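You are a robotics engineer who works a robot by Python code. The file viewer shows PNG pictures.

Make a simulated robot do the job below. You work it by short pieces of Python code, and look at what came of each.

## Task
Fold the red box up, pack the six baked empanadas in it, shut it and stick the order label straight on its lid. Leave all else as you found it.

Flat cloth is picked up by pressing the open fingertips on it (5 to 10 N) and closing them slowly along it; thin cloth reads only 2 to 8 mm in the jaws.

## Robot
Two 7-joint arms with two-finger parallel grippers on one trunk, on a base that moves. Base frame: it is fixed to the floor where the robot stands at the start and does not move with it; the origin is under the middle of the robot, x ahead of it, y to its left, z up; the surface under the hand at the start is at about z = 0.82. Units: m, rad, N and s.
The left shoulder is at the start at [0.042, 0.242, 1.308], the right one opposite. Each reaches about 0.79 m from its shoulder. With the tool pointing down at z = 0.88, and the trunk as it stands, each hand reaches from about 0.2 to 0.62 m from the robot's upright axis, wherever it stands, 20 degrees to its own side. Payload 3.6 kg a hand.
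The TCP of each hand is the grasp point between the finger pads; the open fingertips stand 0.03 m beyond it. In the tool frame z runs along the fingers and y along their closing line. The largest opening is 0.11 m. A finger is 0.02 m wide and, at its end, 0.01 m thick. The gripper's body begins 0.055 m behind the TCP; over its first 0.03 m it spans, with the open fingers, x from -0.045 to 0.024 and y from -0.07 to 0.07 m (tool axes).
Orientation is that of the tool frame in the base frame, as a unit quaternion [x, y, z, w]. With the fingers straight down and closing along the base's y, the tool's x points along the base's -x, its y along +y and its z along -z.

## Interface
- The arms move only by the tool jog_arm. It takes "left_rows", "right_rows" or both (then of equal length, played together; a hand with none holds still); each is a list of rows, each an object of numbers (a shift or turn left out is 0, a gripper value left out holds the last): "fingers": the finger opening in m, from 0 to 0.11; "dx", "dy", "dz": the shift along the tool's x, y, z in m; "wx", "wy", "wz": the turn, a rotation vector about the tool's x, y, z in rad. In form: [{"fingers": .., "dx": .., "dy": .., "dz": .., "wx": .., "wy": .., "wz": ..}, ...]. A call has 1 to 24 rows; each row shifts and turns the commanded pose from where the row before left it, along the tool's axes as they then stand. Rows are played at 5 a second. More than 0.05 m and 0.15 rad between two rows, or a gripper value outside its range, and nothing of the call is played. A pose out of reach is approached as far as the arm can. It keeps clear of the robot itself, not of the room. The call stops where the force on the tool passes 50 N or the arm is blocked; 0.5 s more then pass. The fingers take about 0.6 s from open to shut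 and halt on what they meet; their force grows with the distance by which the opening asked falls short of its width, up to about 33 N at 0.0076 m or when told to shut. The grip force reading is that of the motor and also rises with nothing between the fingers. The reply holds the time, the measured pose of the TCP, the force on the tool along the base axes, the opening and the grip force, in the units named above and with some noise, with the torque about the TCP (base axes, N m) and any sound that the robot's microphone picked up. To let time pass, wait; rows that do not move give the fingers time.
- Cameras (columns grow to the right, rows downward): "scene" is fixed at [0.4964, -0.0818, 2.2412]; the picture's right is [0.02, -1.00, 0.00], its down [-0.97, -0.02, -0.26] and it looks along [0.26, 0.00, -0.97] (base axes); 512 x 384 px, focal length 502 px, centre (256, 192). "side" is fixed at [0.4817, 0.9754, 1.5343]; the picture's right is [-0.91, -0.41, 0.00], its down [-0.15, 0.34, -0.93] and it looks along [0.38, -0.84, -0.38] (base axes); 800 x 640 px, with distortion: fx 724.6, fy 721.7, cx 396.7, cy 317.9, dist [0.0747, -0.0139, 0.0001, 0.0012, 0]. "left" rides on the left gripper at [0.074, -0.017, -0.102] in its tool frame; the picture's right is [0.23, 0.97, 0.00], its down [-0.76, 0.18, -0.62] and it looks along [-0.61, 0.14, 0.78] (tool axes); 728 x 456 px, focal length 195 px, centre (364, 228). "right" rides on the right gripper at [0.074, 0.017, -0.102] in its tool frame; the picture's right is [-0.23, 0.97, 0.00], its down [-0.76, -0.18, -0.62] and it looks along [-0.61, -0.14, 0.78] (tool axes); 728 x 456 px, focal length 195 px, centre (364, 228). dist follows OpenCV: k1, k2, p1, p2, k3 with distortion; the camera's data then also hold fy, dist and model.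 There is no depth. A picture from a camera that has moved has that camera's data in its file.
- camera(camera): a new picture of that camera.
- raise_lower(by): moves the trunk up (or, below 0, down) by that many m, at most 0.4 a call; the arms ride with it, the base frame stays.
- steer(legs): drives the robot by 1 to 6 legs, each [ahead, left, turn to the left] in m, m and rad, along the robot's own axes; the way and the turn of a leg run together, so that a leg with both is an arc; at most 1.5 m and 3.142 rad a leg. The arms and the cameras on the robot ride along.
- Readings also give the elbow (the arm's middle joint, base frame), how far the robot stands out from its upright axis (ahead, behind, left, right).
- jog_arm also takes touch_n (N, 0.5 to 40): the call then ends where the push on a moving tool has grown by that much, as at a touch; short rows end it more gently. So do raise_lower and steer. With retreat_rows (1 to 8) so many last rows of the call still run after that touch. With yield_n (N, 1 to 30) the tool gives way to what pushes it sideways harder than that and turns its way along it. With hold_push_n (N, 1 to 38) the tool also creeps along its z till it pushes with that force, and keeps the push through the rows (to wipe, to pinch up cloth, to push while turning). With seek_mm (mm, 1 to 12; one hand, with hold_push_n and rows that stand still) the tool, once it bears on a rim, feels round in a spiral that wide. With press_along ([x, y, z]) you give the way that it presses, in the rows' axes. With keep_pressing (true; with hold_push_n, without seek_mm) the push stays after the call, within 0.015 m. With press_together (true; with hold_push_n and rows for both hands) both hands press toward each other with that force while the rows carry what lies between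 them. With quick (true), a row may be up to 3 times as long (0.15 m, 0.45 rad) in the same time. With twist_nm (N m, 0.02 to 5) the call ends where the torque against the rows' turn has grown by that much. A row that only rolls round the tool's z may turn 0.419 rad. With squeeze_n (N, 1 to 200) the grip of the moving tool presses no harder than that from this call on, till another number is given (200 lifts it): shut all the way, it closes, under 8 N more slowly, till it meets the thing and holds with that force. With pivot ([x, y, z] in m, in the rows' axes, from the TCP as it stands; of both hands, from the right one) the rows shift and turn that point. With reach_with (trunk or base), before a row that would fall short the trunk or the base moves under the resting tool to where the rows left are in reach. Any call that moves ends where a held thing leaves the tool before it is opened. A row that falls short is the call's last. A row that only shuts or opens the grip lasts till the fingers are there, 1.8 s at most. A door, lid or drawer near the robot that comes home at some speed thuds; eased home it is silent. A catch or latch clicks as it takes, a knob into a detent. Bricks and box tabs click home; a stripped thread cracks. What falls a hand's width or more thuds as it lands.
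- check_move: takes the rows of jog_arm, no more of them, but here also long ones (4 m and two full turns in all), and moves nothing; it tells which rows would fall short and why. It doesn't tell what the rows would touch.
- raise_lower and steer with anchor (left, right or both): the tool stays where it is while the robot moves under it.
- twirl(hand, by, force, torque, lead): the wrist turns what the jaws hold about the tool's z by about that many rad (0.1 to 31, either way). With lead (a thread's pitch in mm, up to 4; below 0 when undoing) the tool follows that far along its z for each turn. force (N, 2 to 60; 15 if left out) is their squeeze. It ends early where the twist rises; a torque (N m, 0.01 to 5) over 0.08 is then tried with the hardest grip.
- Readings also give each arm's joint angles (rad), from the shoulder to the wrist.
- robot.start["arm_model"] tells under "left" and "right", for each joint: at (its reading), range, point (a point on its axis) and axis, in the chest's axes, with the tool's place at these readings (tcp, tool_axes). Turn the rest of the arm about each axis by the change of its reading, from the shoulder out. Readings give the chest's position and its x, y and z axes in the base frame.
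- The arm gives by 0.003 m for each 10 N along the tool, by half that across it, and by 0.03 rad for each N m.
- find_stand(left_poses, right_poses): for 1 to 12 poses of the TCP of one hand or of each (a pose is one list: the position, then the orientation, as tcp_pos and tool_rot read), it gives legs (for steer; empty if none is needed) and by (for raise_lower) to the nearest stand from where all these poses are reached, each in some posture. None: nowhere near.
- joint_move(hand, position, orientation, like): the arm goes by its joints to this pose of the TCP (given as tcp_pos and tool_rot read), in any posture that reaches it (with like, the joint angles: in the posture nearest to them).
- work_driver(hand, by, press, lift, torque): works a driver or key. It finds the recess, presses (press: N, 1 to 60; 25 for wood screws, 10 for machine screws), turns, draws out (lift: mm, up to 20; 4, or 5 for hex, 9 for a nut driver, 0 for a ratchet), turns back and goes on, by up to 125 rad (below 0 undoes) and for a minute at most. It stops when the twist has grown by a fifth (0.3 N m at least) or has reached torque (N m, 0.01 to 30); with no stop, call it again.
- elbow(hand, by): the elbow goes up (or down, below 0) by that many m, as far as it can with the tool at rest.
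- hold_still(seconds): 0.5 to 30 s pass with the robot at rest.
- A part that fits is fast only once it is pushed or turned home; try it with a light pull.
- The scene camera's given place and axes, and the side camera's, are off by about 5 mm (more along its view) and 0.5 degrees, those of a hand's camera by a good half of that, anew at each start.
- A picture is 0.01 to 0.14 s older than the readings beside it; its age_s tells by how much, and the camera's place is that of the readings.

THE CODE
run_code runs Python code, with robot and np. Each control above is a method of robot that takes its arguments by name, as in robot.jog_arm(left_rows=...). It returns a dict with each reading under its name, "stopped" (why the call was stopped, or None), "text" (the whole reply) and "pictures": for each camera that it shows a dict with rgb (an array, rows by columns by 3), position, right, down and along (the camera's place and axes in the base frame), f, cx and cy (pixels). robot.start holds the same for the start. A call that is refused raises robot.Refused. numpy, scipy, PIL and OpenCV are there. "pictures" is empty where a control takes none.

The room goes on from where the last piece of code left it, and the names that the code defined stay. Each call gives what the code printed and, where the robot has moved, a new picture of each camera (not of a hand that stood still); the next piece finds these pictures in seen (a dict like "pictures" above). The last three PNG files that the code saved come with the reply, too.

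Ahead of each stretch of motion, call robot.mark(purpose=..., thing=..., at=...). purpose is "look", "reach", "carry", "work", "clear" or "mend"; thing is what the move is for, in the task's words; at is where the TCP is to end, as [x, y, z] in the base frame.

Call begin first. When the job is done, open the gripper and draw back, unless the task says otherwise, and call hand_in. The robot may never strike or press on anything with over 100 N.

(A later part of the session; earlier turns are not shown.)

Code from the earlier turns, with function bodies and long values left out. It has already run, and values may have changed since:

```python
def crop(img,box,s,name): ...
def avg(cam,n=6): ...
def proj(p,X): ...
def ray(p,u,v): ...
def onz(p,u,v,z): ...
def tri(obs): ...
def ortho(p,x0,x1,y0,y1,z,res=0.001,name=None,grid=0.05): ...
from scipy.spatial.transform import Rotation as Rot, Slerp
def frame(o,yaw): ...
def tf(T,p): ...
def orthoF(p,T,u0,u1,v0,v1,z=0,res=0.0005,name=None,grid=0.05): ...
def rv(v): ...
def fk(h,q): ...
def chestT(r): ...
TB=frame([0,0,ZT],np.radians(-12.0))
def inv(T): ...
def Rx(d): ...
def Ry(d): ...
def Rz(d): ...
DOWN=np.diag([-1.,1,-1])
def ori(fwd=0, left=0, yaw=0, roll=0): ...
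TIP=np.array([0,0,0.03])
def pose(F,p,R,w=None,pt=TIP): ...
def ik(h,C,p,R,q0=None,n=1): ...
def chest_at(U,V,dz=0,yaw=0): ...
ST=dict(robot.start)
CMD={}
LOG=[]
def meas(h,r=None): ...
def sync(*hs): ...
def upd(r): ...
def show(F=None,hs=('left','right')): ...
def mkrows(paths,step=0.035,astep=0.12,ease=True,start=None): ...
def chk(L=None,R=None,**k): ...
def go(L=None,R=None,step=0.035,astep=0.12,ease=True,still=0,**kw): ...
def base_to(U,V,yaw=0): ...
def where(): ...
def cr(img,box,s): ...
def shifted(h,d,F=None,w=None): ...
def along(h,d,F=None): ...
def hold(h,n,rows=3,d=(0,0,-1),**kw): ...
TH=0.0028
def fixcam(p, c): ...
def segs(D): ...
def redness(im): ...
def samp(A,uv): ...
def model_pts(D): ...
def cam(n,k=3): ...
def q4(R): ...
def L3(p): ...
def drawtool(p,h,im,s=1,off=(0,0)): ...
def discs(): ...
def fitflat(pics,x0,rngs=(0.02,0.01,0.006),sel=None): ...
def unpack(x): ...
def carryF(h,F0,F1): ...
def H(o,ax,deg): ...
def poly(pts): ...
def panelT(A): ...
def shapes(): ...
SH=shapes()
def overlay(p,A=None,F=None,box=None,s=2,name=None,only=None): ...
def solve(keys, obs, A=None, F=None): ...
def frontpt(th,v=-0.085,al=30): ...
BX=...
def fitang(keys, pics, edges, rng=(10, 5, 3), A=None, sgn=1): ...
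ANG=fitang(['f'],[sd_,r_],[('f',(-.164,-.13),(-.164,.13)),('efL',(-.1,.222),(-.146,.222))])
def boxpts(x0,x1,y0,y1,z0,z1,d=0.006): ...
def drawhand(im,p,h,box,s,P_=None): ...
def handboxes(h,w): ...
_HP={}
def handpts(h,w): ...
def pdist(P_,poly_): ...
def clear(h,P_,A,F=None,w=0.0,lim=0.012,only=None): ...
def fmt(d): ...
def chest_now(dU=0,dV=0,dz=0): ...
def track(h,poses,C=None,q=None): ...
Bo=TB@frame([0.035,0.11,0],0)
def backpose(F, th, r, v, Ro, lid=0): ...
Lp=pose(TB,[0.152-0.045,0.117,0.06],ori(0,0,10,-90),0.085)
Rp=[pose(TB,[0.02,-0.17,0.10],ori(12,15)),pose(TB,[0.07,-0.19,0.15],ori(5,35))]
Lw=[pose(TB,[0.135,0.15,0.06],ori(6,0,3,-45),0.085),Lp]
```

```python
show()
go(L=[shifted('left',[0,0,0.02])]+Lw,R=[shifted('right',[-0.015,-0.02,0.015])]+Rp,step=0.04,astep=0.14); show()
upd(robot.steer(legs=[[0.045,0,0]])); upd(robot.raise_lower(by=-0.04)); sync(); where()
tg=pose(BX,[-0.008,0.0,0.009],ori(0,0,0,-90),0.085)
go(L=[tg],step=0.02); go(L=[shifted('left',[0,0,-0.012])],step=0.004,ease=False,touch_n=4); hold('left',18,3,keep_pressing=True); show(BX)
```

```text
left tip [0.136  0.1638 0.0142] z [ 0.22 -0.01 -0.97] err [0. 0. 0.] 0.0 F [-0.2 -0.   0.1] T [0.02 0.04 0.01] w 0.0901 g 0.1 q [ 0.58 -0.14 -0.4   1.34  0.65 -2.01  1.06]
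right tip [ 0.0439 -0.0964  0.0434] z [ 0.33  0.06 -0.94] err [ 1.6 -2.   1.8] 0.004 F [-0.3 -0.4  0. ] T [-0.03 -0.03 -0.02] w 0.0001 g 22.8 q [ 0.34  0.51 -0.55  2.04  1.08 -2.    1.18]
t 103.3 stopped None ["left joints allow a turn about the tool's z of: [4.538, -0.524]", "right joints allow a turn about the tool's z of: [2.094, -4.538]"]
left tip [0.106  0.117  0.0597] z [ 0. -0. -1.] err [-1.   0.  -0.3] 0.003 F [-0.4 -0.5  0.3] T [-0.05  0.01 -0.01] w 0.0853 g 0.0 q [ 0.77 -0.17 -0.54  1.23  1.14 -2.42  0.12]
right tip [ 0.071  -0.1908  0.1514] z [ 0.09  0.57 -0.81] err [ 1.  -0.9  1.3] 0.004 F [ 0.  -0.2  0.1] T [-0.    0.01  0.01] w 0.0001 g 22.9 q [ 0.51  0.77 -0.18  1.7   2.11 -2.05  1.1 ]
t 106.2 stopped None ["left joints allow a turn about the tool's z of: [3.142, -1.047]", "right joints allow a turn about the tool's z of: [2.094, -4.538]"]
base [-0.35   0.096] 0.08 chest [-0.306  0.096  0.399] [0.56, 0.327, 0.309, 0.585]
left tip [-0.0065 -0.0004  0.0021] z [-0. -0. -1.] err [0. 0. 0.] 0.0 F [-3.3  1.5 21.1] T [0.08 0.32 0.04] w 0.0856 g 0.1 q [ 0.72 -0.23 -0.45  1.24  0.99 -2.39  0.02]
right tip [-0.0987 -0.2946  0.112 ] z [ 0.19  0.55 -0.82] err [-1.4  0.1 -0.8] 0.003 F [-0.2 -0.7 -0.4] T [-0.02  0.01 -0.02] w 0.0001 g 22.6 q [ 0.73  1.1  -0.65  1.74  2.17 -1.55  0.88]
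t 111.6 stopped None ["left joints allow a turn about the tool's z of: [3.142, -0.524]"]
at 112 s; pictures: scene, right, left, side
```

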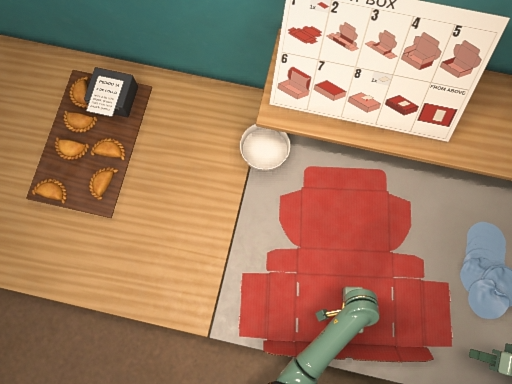

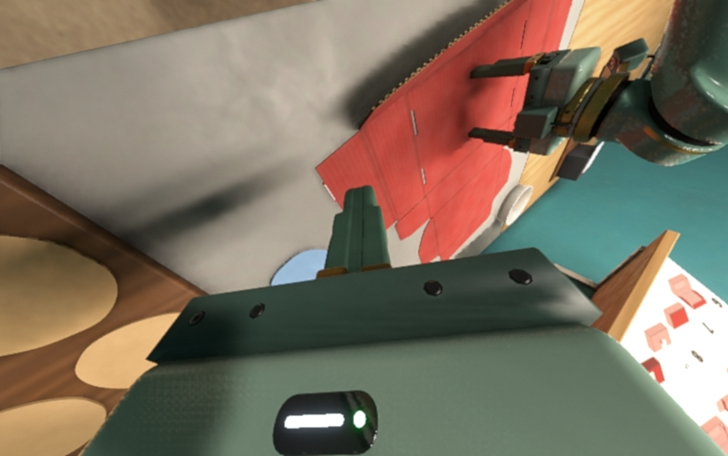

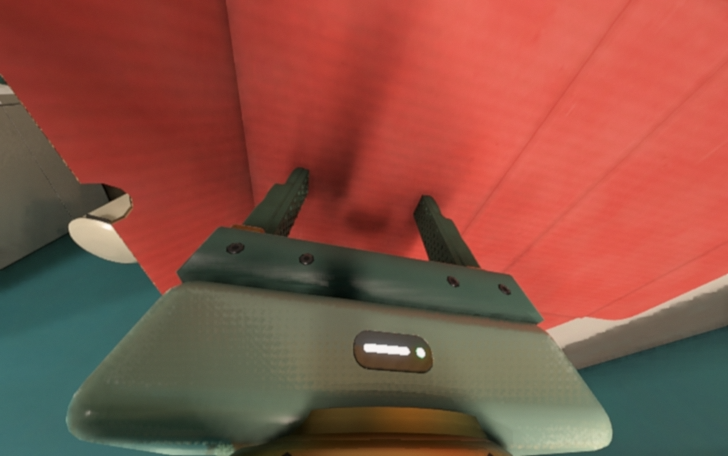

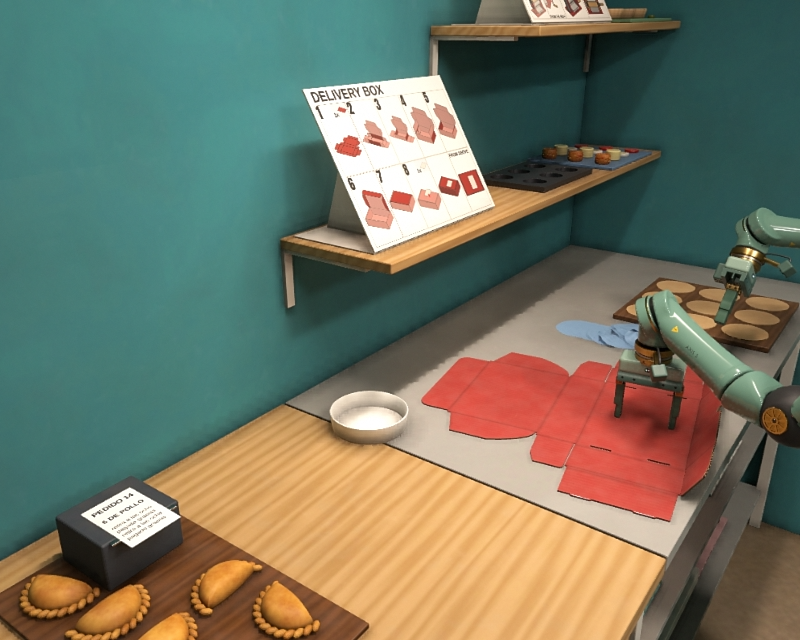

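```python
B1=TB@frame([0.033,0.11,0],np.radians(-2)); Bm=TB@frame([0.10,0.112,0],np.radians(1))
p=[carryF('left',BX,Bm),carryF('left',BX,B1)]
t=chk(L=p)
if 'every row' in t:
    robot.mark(purpose='work',thing='red box',at=L3(p[-1][0]))
    go(L=p,step=0.011,astep=0.03,hold_push_n=17,press_along=along('left',[0,0,-1]),keep_pressing=True); show(hs=['left'])
    sc_=cam('scene'); sd_=cam('side'); bx=fitflat([sc_,sd_],[0.034,0.11,0],rngs=(0.03,0.015,0.008,0.006),sel=lambda P:P[:,0]>-0.092); BX=TB@frame([bx[0],bx[1],0],bx[2]); show(BX,['left'])
    overlay(sd_,box=(450,330,800,560),s=3.5,name='a.png')
```

```text
check: every row is in reach
left tip [0.0559 0.1114 0.0026] z [ 0. -0. -1.] err [0. 0. 0.] 0.0 F [0.3 1.3 1.7] T [ 0.04  0.17 -0.04] w 0.0851 g 0.1 q [ 0.44 -0.2  -0.56  1.68  1.24 -2.8   0.24]
t 114.4 stopped stopped in row 12 (right hand): the arm was blocked; the commanded pose is now the measured one ["left joints allow a turn about the tool's z of: [3.316, 0.0]", 'the left upper arm leant on something, up to 152 N', 'hardest press of base, trunk or arm so far: 150 N', 'stops so far: 1', 'stopped in row 12 (right hand): the arm was blocked; the commanded pose is now the measured one']
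fit [0.0647 0.118 ] 0.09 [79, 64] 0.09
left tip [-0.0089 -0.0066  0.0026] z [ 0. -0. -1.] err [0. 0. 0.] 0.0 F [0.3 1.3 1.7] T [ 0.04  0.17 -0.04] w 0.0851 g 0.1 q [ 0.44 -0.2  -0.56  1.68  1.24 -2.8   0.24]
t 114.4 stopped stopped in row 12 (right hand): the arm was blocked; the commanded pose is now the measured one ["left joints allow a turn about the tool's z of: [3.316, 0.0]", 'the left upper arm leant on something, up to 152 N', 'hardest press of base, trunk or arm so far: 150 N', 'stops so far: 1', 'stopped in row 12 (right hand): the arm was blocked; the commanded pose is now the measured one']
at 114 s; hardest press of base, trunk or arm so far: 150 N; pictures: scene, left, side, a.png
```

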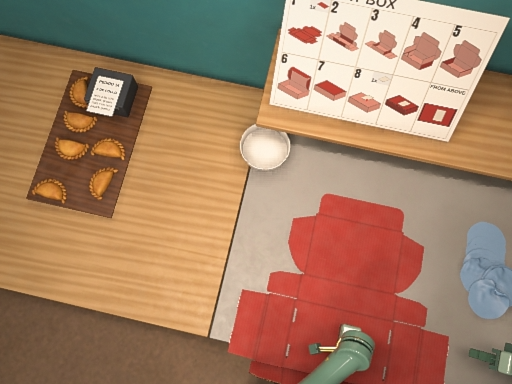

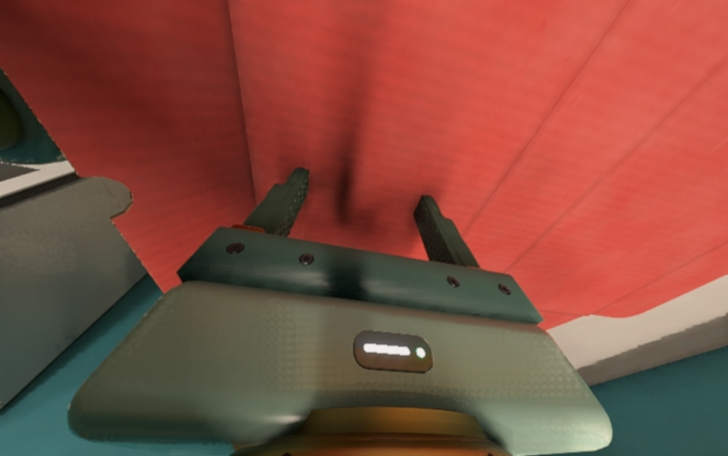

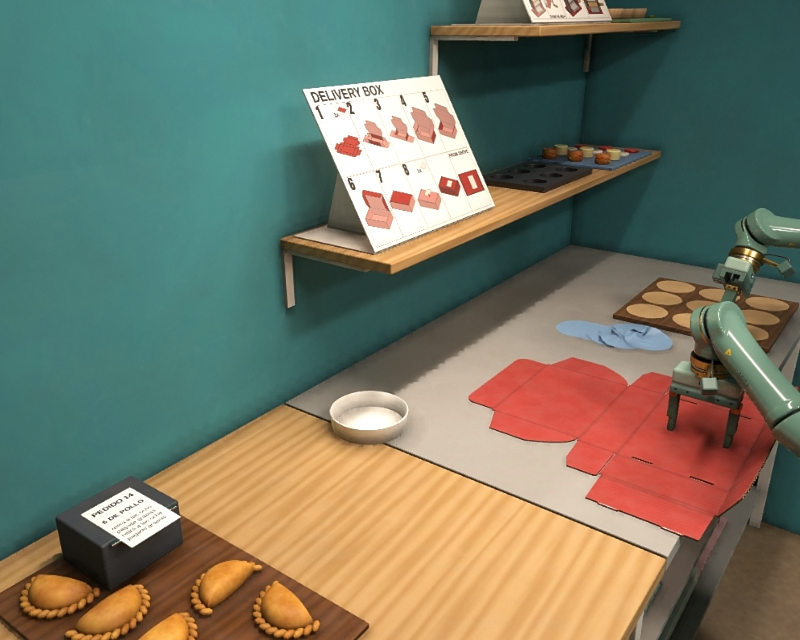

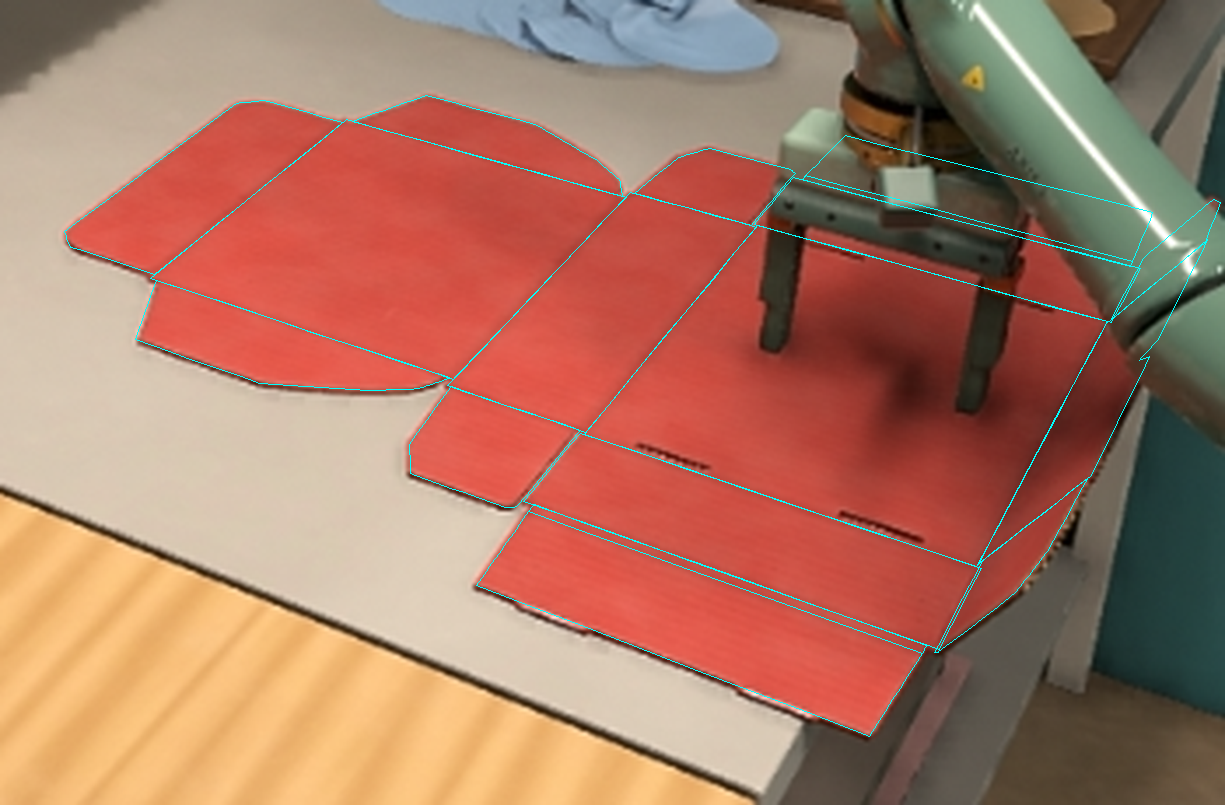

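```python
print(ST['text']); where()
for t in LOG[-14:]:
    d={l.split(':')[0]:l.split(':',1)[1] for l in t.split('\n') if ':' in l}
    if 'left_elbow' in d:
        c=np.array(eval(d['chest position'])); A=np.array(eval(d['chest axes'])); e=np.array(eval(d['left_elbow'])); e2=np.array(eval(d['right_elbow']))
        print(d['t'],'L elbow in chest',np.round(A@(e-c),3),'table',np.round(tf(inv(TB),e),3),d['left_joint angles'],'R',np.round(A@(e2-c),3))
```

```text
t: 114.4
left_tcp_pos: [0.4542, -0.3131, 0.8526]
left_tool_rot: [0.781, 0.624, 0.0, 0.001]
left_ft_force: [0.6, 1.2, 1.7]
left_ft_torque: [0.07, 0.16, -0.04]
left_width: 0.0851
left_gripper_force: 0.1
left_joint angles: [0.435, -0.202, -0.557, 1.676, 1.239, -2.798, 0.241]
left_elbow: [0.2646, -0.1203, 0.9379]
right_tcp_pos: [0.4441, -0.635, 0.9553]
right_tool_rot: [0.114, 0.946, 0.294, 0.072]
right_ft_force: [0.3, 0.0, -0.2]
right_ft_torque: [0.01, -0.01, -0.06]
right_width: 0.0001
right_gripper_force: 23.3
right_joint angles: [0.73, 1.096, -0.654, 1.744, 2.168, -1.552, 0.878]
right_elbow: [0.1185, -0.7795, 1.0996]
left joints allow a turn about the tool's z of: [3.316, 0.0]
the left upper arm leant on something, up to 152 N
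trunk travel left (down, up): [-0.333, 0.43]
robot x, y, heading: [0.0537, -0.2436, -0.206]
stands out: [0.502, 0.327, 0.305, 0.586]
chest position: [0.0977, -0.2528, 1.2198]
chest axes: [[0.9713, -0.2054, -0.12], [0.2069, 0.9784, 0.0001], [0.1173, -0.025, 0.9928]]
hardest press of base, trunk or arm so far: 150 N
stops so far: 1
stopped in row 12 (right hand): the arm was blocked; the commanded pose is now the measured one
base [-0.35   0.096] 0.2 chest [-0.305  0.096  0.4  ] [0.502, 0.327, 0.305, 0.586]
 93.4 L elbow in chest [ 0.217  0.19  -0.246] table [-0.169  0.288  0.176]  [0.588, -0.129, -0.419, 1.302, 0.63, -1.948, 1.058] R [ 0.065 -0.347 -0.292]
 94.9 L elbow in chest [ 0.218  0.187 -0.24 ] table [-0.168  0.285  0.182]  [0.586, -0.127, -0.421, 1.304, 0.627, -1.943, 1.056] R [ 0.116 -0.342 -0.283]
 96.5 L elbow in chest [ 0.218  0.187 -0.24 ] table [-0.168  0.285  0.182]  [0.586, -0.127, -0.422, 1.304, 0.627, -1.941, 1.056] R [ 0.154 -0.314 -0.277]
 98.4 L elbow in chest [ 0.213  0.19  -0.243] table [-0.172  0.288  0.179]  [0.586, -0.127, -0.422, 1.306, 0.627, -1.941, 1.056] R [ 0.193 -0.299 -0.258]
 100.8 L elbow in chest [ 0.214  0.189 -0.242] table [-0.171  0.287  0.179]  [0.588, -0.129, -0.421, 1.302, 0.63, -1.944, 1.056] R [ 0.182 -0.353 -0.247]
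 101.8 L elbow in chest [ 0.214  0.189 -0.242] table [-0.171  0.287  0.179]  [0.588, -0.129, -0.421, 1.302, 0.63, -1.944, 1.056] R [ 0.147 -0.365 -0.261]
 103.3 L elbow in chest [ 0.209  0.187 -0.241] table [-0.175  0.286  0.179]  [0.581, -0.141, -0.398, 1.34, 0.649, -2.007, 1.061] R [ 0.136 -0.38  -0.254]
 106.2 L elbow in chest [ 0.251  0.172 -0.201] table [-0.129  0.27   0.216]  [0.766, -0.173, -0.539, 1.232, 1.141, -2.419, 0.122] R [ 0.157 -0.456 -0.18 ]
 107.7 L elbow in chest [ 0.248  0.173 -0.198] table [-0.087  0.27   0.218]  [0.768, -0.175, -0.539, 1.229, 1.141, -2.417, 0.122] R [ 0.157 -0.456 -0.185]
 108.8 L elbow in chest [ 0.23   0.135 -0.209] table [-0.103  0.232  0.164]  [0.695, -0.311, -0.339, 1.29, 0.916, -2.494, 0.01] R [ 0.144 -0.511 -0.103]
 109.6 L elbow in chest [ 0.234  0.148 -0.207] table [-0.098  0.244  0.165]  [0.7, -0.274, -0.382, 1.272, 0.937, -2.449, 0.01] R [ 0.143 -0.511 -0.102]
 110.8 L elbow in chest [ 0.236  0.159 -0.209] table [-0.096  0.255  0.163]  [0.717, -0.23, -0.449, 1.251, 0.99, -2.403, 0.031] R [ 0.143 -0.511 -0.102]
 111.6 L elbow in chest [ 0.244  0.158 -0.209] table [-0.091  0.255  0.162]  [0.724, -0.227, -0.45, 1.237, 0.988, -2.388, 0.021] R [ 0.146 -0.512 -0.102]
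 114.4 L elbow in chest [ 0.169  0.164 -0.264] table [-0.17   0.261  0.118]  [0.435, -0.202, -0.557, 1.676, 1.239, -2.798, 0.241] R [ 0.143 -0.511 -0.104]
at 114 s; hardest press of base, trunk or arm so far: 150 N; pictures: none, as the robot has not moved
```

```python
def elb():
    C=inv(chestT(ST)); print('elbows in chest',np.round(tf(C,ST['left_elbow']),3),np.round(tf(C,ST['right_elbow']),3))
robot.mark(purpose='mend',thing='left elbow, clear of the trunk',at=L3(ST['left_tcp_pos']))
upd(robot.elbow(hand='left',by=0.16)); sync(); show(); elb()
```

```text
left tip [0.0562 0.1106 0.0029] z [ 0. -0. -1.] err [0. 0. 0.] 0.0 F [ 1.1 -1.4  2.2] T [0.01 0.04 0.01] w 0.0849 g 0.1 q [ 1.28  0.26 -1.64  1.67  1.68 -1.73  0.4 ]
right tip [ 0.1158 -0.1888  0.1111] z [ 0.09  0.57 -0.82] err [0. 0. 0.] 0.0 F [-0.1  0.3 -0.4] T [ 0.   -0.02  0.03] w 0.0001 g 23.3 q [ 0.73  1.09 -0.66  1.74  2.17 -1.55  0.88]
t 116.1 stopped None ['the left upper arm leant on something, up to 25 N', 'hardest press of base, trunk or arm so far: 150 N', 'stops so far: 1']
elbows in chest [ 0.313  0.294 -0.091] [ 0.142 -0.512 -0.105]
at 116 s; hardest press of base, trunk or arm so far: 150 N; pictures: scene, side
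```

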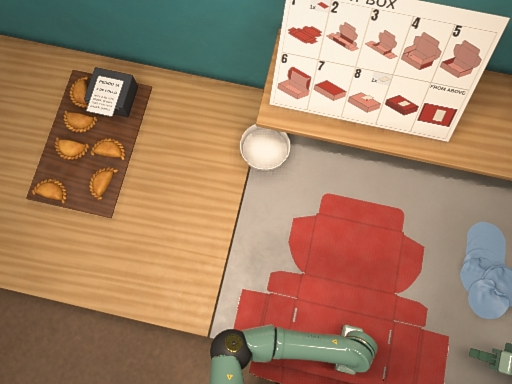

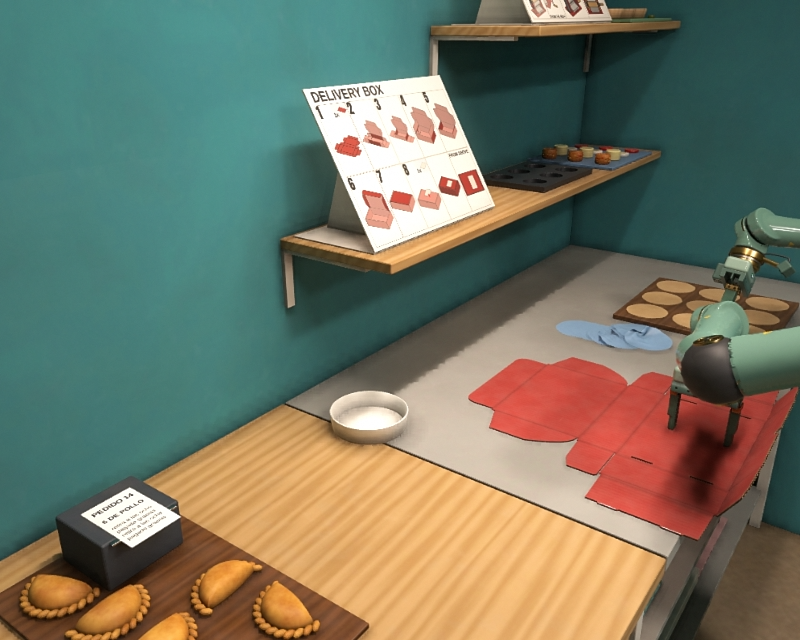

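```python
_show=show
def show(F=None,hs=('left','right')):
    F=TB if F is None else F; Fi=inv(F); C=inv(chestT(ST))
    for h in hs:
        p,R=meas(h); e=Rot.from_matrix(R@CMD[h][1].T).magnitude()
        print(h,'tip',np.round(tf(Fi,p+R@TIP),4),'z',np.round(Fi[:3,:3]@R[:,2],2),'err',np.round(Fi[:3,:3]@(p-CMD[h][0])*1000,1),round(e,3),'F',np.round(Fi[:3,:3]@ST[h+'_ft_force'],1),'T',np.round(Fi[:3,:3]@ST[h+'_ft_torque'],2),'w',ST[h+'_width'],'g',ST[h+'_gripper_force'],'q',np.round(ST[h+'_joint angles'],2),'elb',np.round(tf(C,ST[h+'_elbow']),2))
    extra=[l for l in ST['text'].split('\n') if not l.startswith(('left_','right_','t:','chest','stands out','robot x','trunk travel','hardest','stops so','left joints','right joints'))]
    print('t',ST['t'],'stopped',ST['stopped'],extra)
hold('left',16,3)
tg=shifted('left',[-0.03,0,0]); robot.mark(purpose='work',thing='red box',at=L3(tg[0]))
go(L=[tg],step=0.008,hold_push_n=16,press_along=along('left',[0,0,-1]),keep_pressing=True); show(hs=['left'])
sc_=cam('scene'); sd_=cam('side'); bx=fitflat([sc_,sd_],[0.035,0.118,0],sel=lambda P:P[:,0]>-0.092); BX=TB@frame([bx[0],bx[1],0],bx[2]); show(BX,['left'])
def tilted(F,phi):
    o=np.array([0.003,0,0]); T=np.eye(4); T[:3,:3]=Ry(-phi); T[:3,3]=o-Ry(-phi)@o; return TB@T@inv(TB)@F
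Ls=[carryF('left',BX,tilted(BX,a)) for a in (8,16,24)]
chk(L=Ls); print([(np.round(q,2),np.round(e,2)) for _,q,e in track('left',Ls)])
```

```text
left tip [0.0284 0.1094 0.0033] z [ 0. -0. -1.] err [0. 0. 0.] 0.0 F [ 4.4 -0.3 16.7] T [0.03 0.26 0.07] w 0.085 g 0.0 q [ 1.27  0.27 -1.67  1.77  1.66 -1.74  0.5 ] elb [ 0.31  0.3  -0.09]
t 118.2 stopped None []
fit [0.0385 0.1165] -0.01 [67, 66] 0.11
left tip [-0.0101 -0.0072  0.0033] z [ 0. -0. -1.] err [0. 0. 0.] 0.0 F [ 4.4 -0.3 16.7] T [0.03 0.26 0.07] w 0.085 g 0.0 q [ 1.27  0.27 -1.67  1.77  1.66 -1.74  0.5 ] elb [ 0.31  0.3  -0.09]
t 118.2 stopped None []
check: every row is in reach
[(array([ 1.28,  0.28, -1.72,  1.88,  1.51, -1.76,  0.64]), array([-0.01,  0.4 ,  0.27])), (array([ 1.28,  0.27, -1.78,  1.96,  1.38, -1.81,  0.78]), array([-0.01,  0.39,  0.27])), (array([ 1.28,  0.25, -1.84,  2.03,  1.25, -1.9 ,  0.93]), array([-0.01,  0.39,  0.27]))]
at 118 s; hardest press of base, trunk or arm so far: 150 N; pictures: scene, left, side
```

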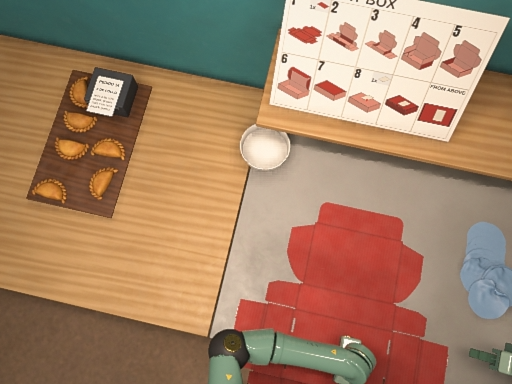

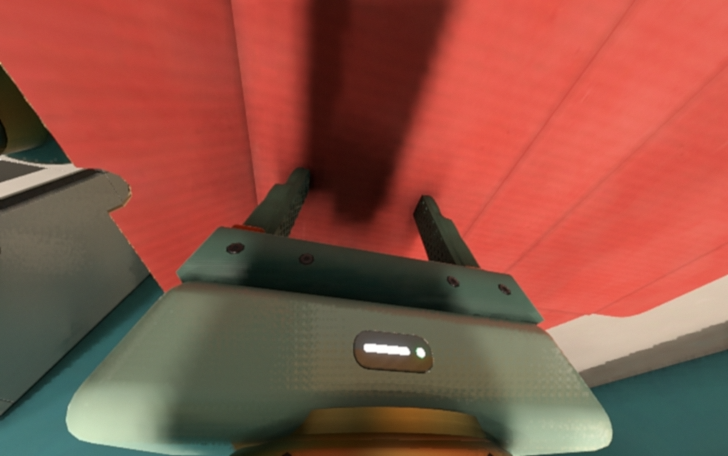

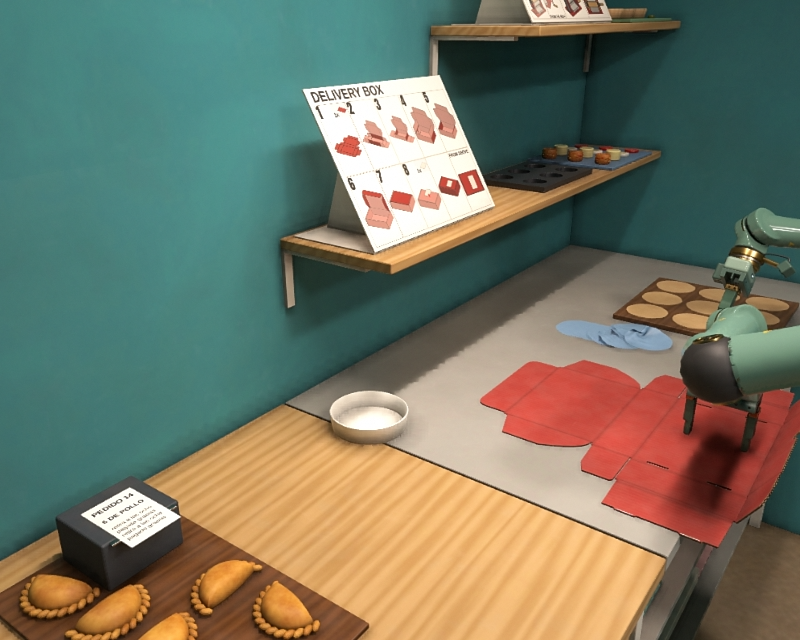

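```python
Ls=[carryF('left',BX,tilted(BX,a)) for a in (7,15,22)]
Rs=[pose(TB,[0.16,-0.16,0.10],ori(3,50,-5)),pose(TB,[0.21,-0.125,0.075],ori(0,63,-11)),pose(TB,[0.24,-0.10,0.052],ori(0,72,-15))]
print([(np.round(q,2),np.round(e,2)) for _,q,e in track('right',Rs)],[fmt(clear('right',p,ANG)) for p in Rs])
t=chk(L=Ls,R=Rs)
if 'every row' in t:
    robot.mark(purpose='work',thing='red box, rocked to raise its lid',at=L3(Rs[-1][0]))
    go(L=Ls,R=Rs,step=0.02,astep=0.05); show()
    BT=tilted(BX,22); sd_=cam('side'); A={**ANG,'b':-10,'lid':-6}
    overlay(sd_,A,BT,box=(450,310,800,560),s=3.5,name='a.png'); overlay(cam('right'),A,BT,s=1.7,name='b.png')
```

```text
[(array([ 0.73,  0.92, -0.62,  1.48,  2.29, -1.5 ,  0.72]), array([-0.15, -0.38,  0.24])), (array([ 0.76,  0.68, -0.58,  1.13,  2.39, -1.5 ,  0.53]), array([-0.11, -0.33,  0.21])), (array([ 0.78,  0.51, -0.52,  0.87,  2.44, -1.49,  0.34]), array([-0.09, -0.29,  0.19]))] [{}, {}, {}]
check: every row is in reach
left tip [0.0206 0.1094 0.0113] z [ 0.37 -0.   -0.93] err [-4.5 -0.  -1.2] 0.009 F [-1.6 -1.1 13.2] T [-0.02  0.34  0.05] w 0.0849 g 0.1 q [ 1.26  0.26 -1.82  2.02  1.28 -1.89  0.89] elb [ 0.31  0.29 -0.1 ]
right tip [ 0.2401 -0.1006  0.0528] z [ 0.25  0.92 -0.31] err [ 0.1 -0.6  0.7] 0.004 F [0.1 0.  0. ] T [-0.03 -0.03  0.01] w 0.0001 g 22.8 q [ 0.78  0.51 -0.51  0.86  2.44 -1.5   0.34] elb [ 0.24 -0.38 -0.18]
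t 121.5 stopped None []
at 122 s; hardest press of base, trunk or arm so far: 150 N; pictures: scene, right, left, side, a.png, b.png
```

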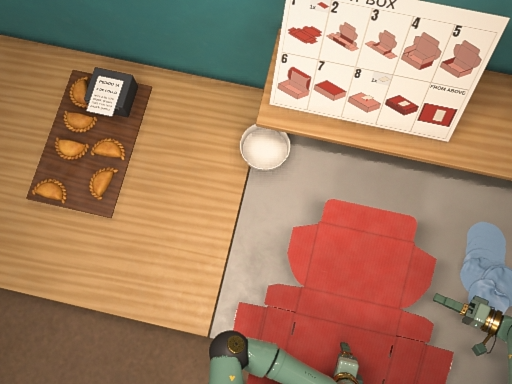

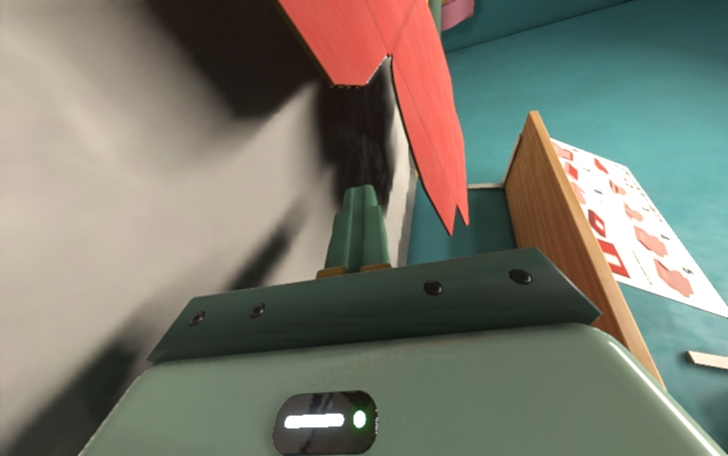

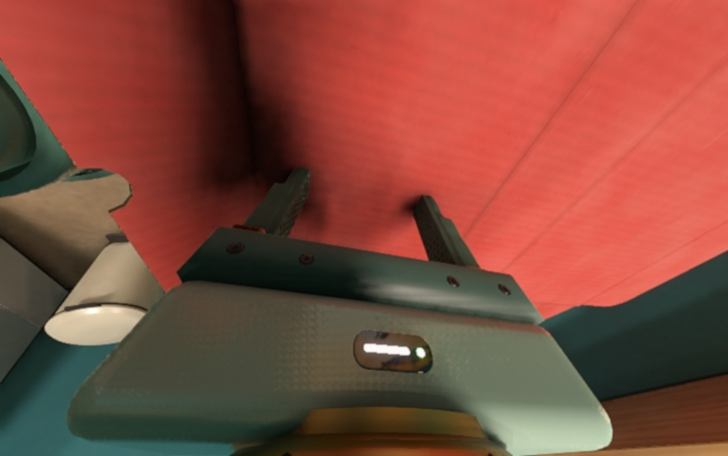

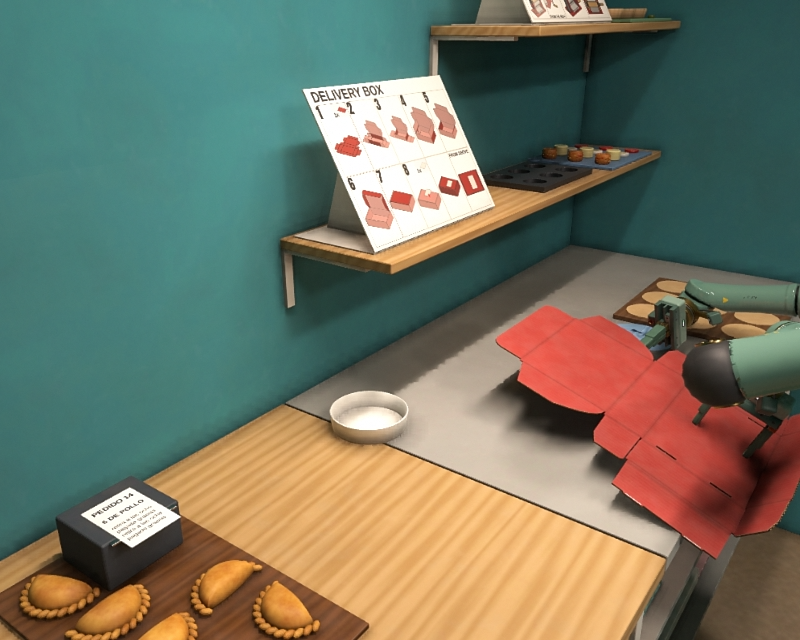

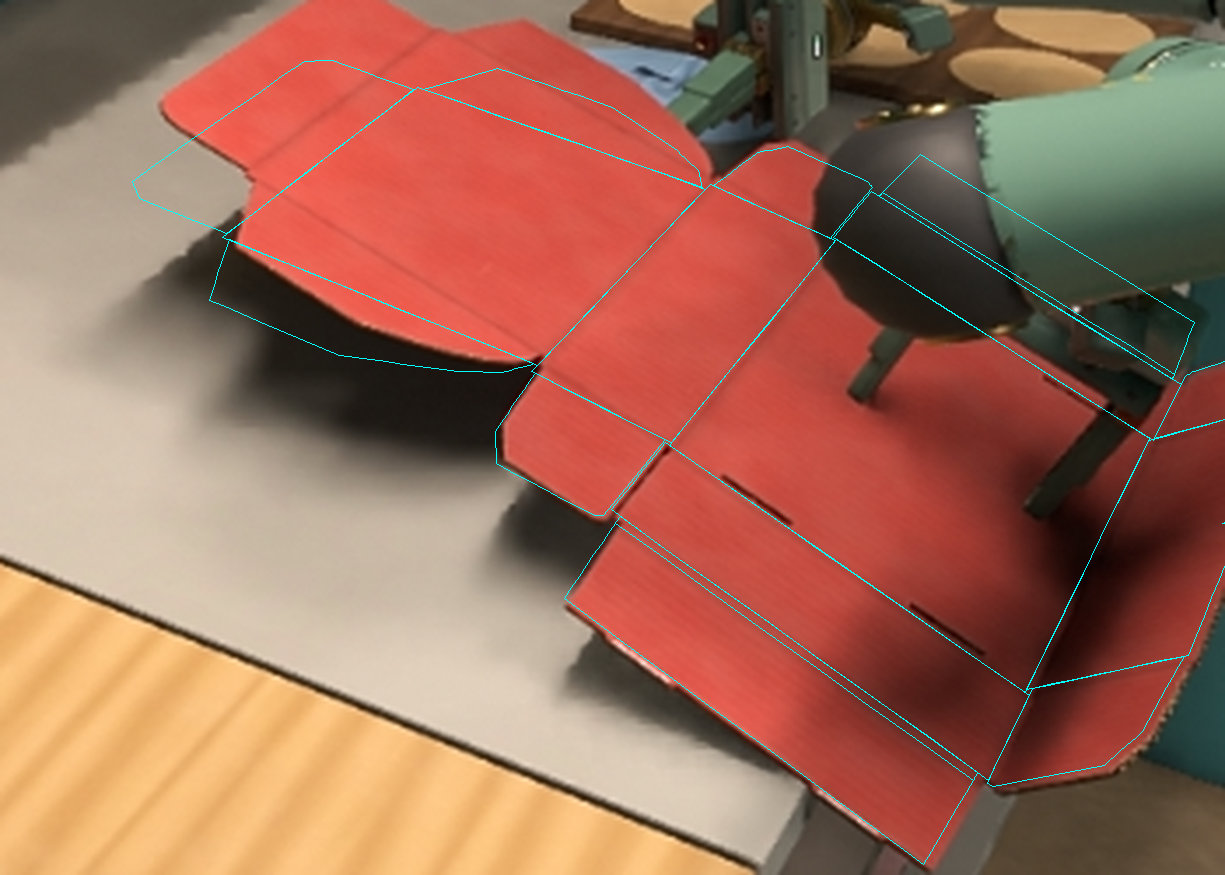

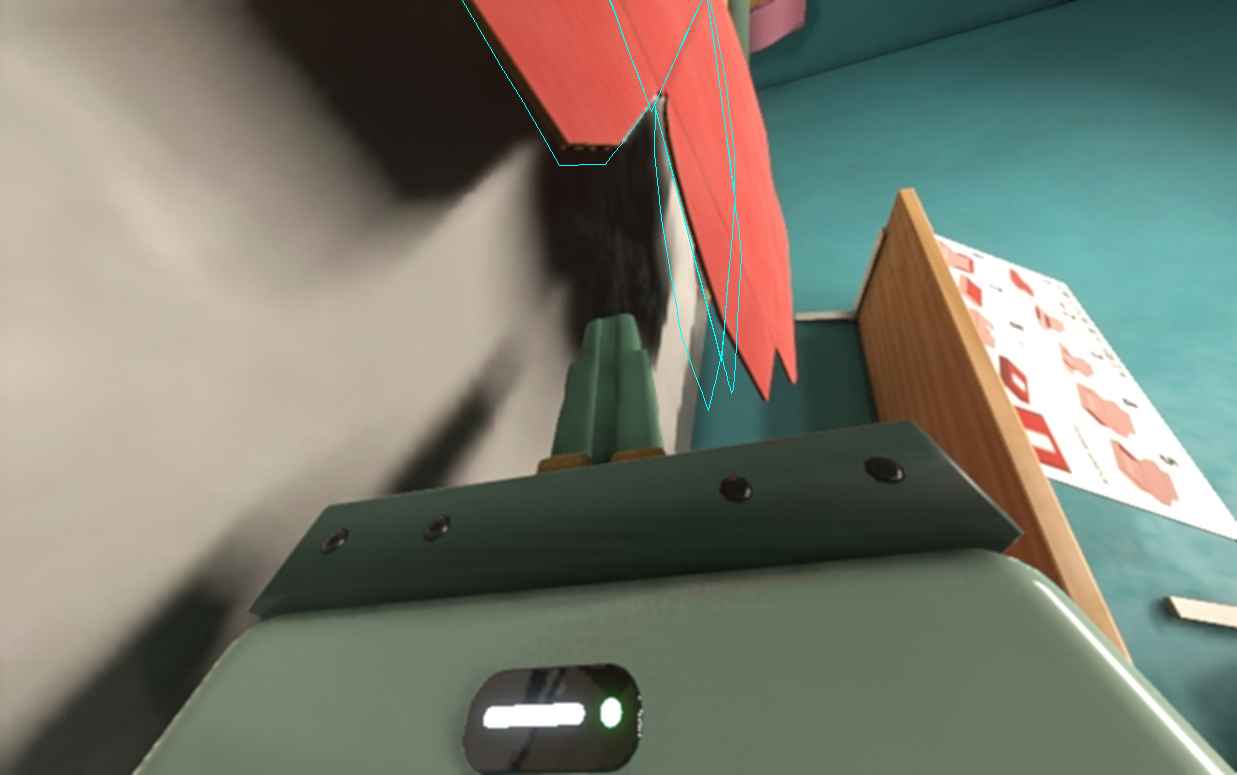

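```python
A={**ANG,'b':-6,'lid':0}
ins=pose(TB,[0.232,-0.004,0.058],ori(0,78,-12))
print('ins',fmt(clear('right',ins,A,BT)))
BK=[(40,0.112,-0.118,84,-6),(52,0.105,-0.116,86,1),(66,0.1,-0.115,85,8),(80,0.1,-0.115,82,12),(96,0.1,-0.115,76,13)]
Rb=[backpose(BX,th,r,v,ori(0,lf,yw)) for th,r,v,lf,yw in BK]
for k,p in zip(BK,Rb): print(k[0],np.round(tf(inv(TB),p[0]+p[1]@TIP),3),fmt(clear('right',p,{**ANG,'b':k[0]})))
print([(round(e,3),np.round(q,2),np.round(el,2)) for e,q,el in track('right',[ins]+Rb)])
chk(R=[ins]+Rb)
```

```text
ins {'fin:lid': 6, 'fin:wR': 0, 'body:ebR': 8}
40 [ 0.226 -0.001  0.062] {'fin:lid': 0, 'fin:wR': 0, 'body:wR': 12}
52 [0.207 0.001 0.075] {'fin:lid': 0, 'fin:wR': 0, 'body:wR': 6}
66 [0.185 0.002 0.088] {'fin:lid': 0, 'fin:wR': 0, 'body:wR': 3}
80 [0.161 0.002 0.099] {'fin:lid': 0, 'fin:wR': 2, 'body:wR': 2}
96 [0.132 0.002 0.104] {'fin:lid': 0, 'fin:wR': 2, 'body:ebR': 9, 'body:wR': 9}
[(np.float64(0.0), array([ 0.75,  0.37, -0.53,  0.94,  2.39, -1.38,  0.31]), array([-0.09, -0.25,  0.17])), (np.float64(0.0), array([ 0.83,  0.3 , -0.51,  0.68,  2.57, -1.64,  0.24]), array([-0.07, -0.22,  0.19])), (np.float64(0.0), array([ 0.87,  0.28, -0.53,  0.63,  2.66, -1.83,  0.3 ]), array([-0.06, -0.22,  0.19])), (np.float64(0.0), array([ 0.88,  0.31, -0.56,  0.7 ,  2.71, -1.94,  0.4 ]), array([-0.06, -0.23,  0.2 ])), (np.float64(0.0), array([ 0.83,  0.38, -0.59,  0.91,  2.69, -1.92,  0.49]), array([-0.07, -0.25,  0.19])), (np.float64(0.0), array([ 0.75,  0.48, -0.61,  1.2 ,  2.59, -1.8 ,  0.57]), array([-0.1 , -0.28,  0.18]))]
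check: every row is in reach
at 122 s; hardest press of base, trunk or arm so far: 150 N; pictures: scene, side
```

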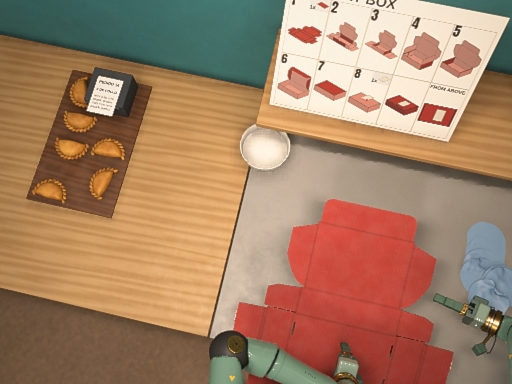

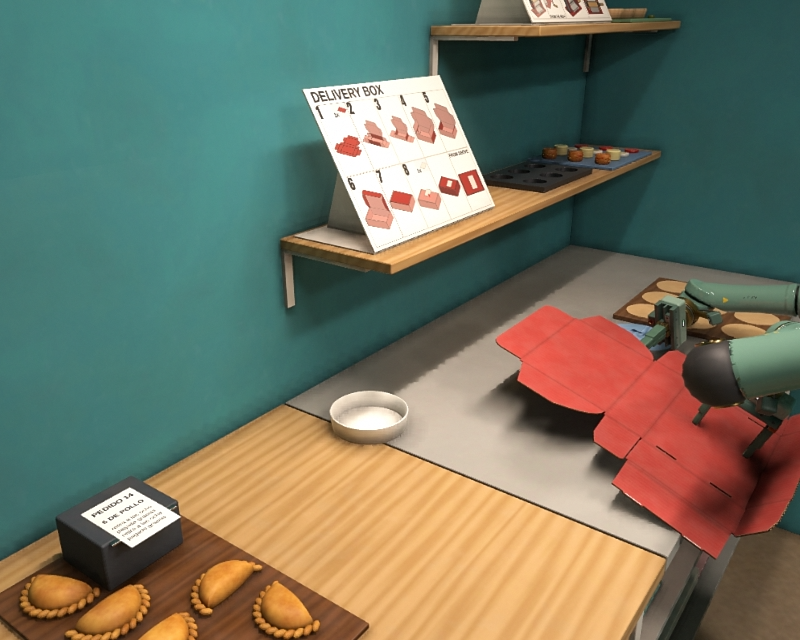

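```python
ins=pose(TB,[0.232,-0.003,0.053],ori(0,78,-12))
robot.mark(purpose='reach',thing='lid of the red box, from below',at=L3(ins[0]))
go(R=[ins],step=0.025); show(hs=['right'])
Ls=[carryF('left',BT,tilted(BX,a)) for a in (15,7,0)]
Rs=[pose(TB,[0.231,-0.002,0.058],ori(0,80,-10)),pose(TB,[0.229,-0.002,0.061],ori(0,82,-8)),Rb[0]]
robot.mark(purpose='work',thing='back wall of the red box',at=L3(Rb[-1][0]))
go(L=Ls,R=Rs,step=0.02,astep=0.05); hold('left',26,3,keep_pressing=True); show()
sc_=cam('scene'); sd_=cam('side'); flat=lambda P:np.abs(P[:,0])<0.092
bx=fitflat([sc_,sd_,cam('right')],bx,sel=flat); BX=TB@frame([bx[0],bx[1],0],bx[2]); ANG['b']=40
overlay(sd_,box=(450,260,800,560),s=3.3,name='a.png'); overlay(cam('right'),s=1.7,name='b.png');
```

```text
right tip [ 0.2336 -0.0012  0.0537] z [ 0.2   0.96 -0.21] err [1.7 1.8 0.7] 0.003 F [ 0.7 -0.6  0.3] T [ 0.01  0.02 -0.01] w 0.0001 g 22.6 q [ 0.75  0.36 -0.52  0.91  2.39 -1.4   0.3 ] elb [ 0.24 -0.34 -0.2 ]
t 122.9 stopped None []
left tip [0.0253 0.1102 0.0026] z [ 0.   -0.01 -1.  ] err [0. 0. 0.] 0.0 F [-2.6  2.4 26.1] T [0.12 0.06 0.04] w 0.0851 g 0.1 q [ 1.28  0.27 -1.68  1.78  1.66 -1.73  0.5 ] elb [ 0.31  0.3  -0.09]
right tip [ 0.2244 -0.0022  0.0637] z [ 0.11  0.99 -0.1 ] err [-1.5 -0.7  1.3] 0.005 F [ 2.4 -0.6 -3.4] T [ 0.07 -0.04 -0.01] w 0.0001 g 22.9 q [ 0.81  0.28 -0.43  0.7   2.51 -1.67  0.27] elb [ 0.26 -0.32 -0.19]
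t 125.9 stopped None []
fit [0.0358 0.1163] -0.06 [21, 24, 5] 0.19
at 126 s; hardest press of base, trunk or arm so far: 150 N; pictures: scene, right, left, side, a.png, b.png
```

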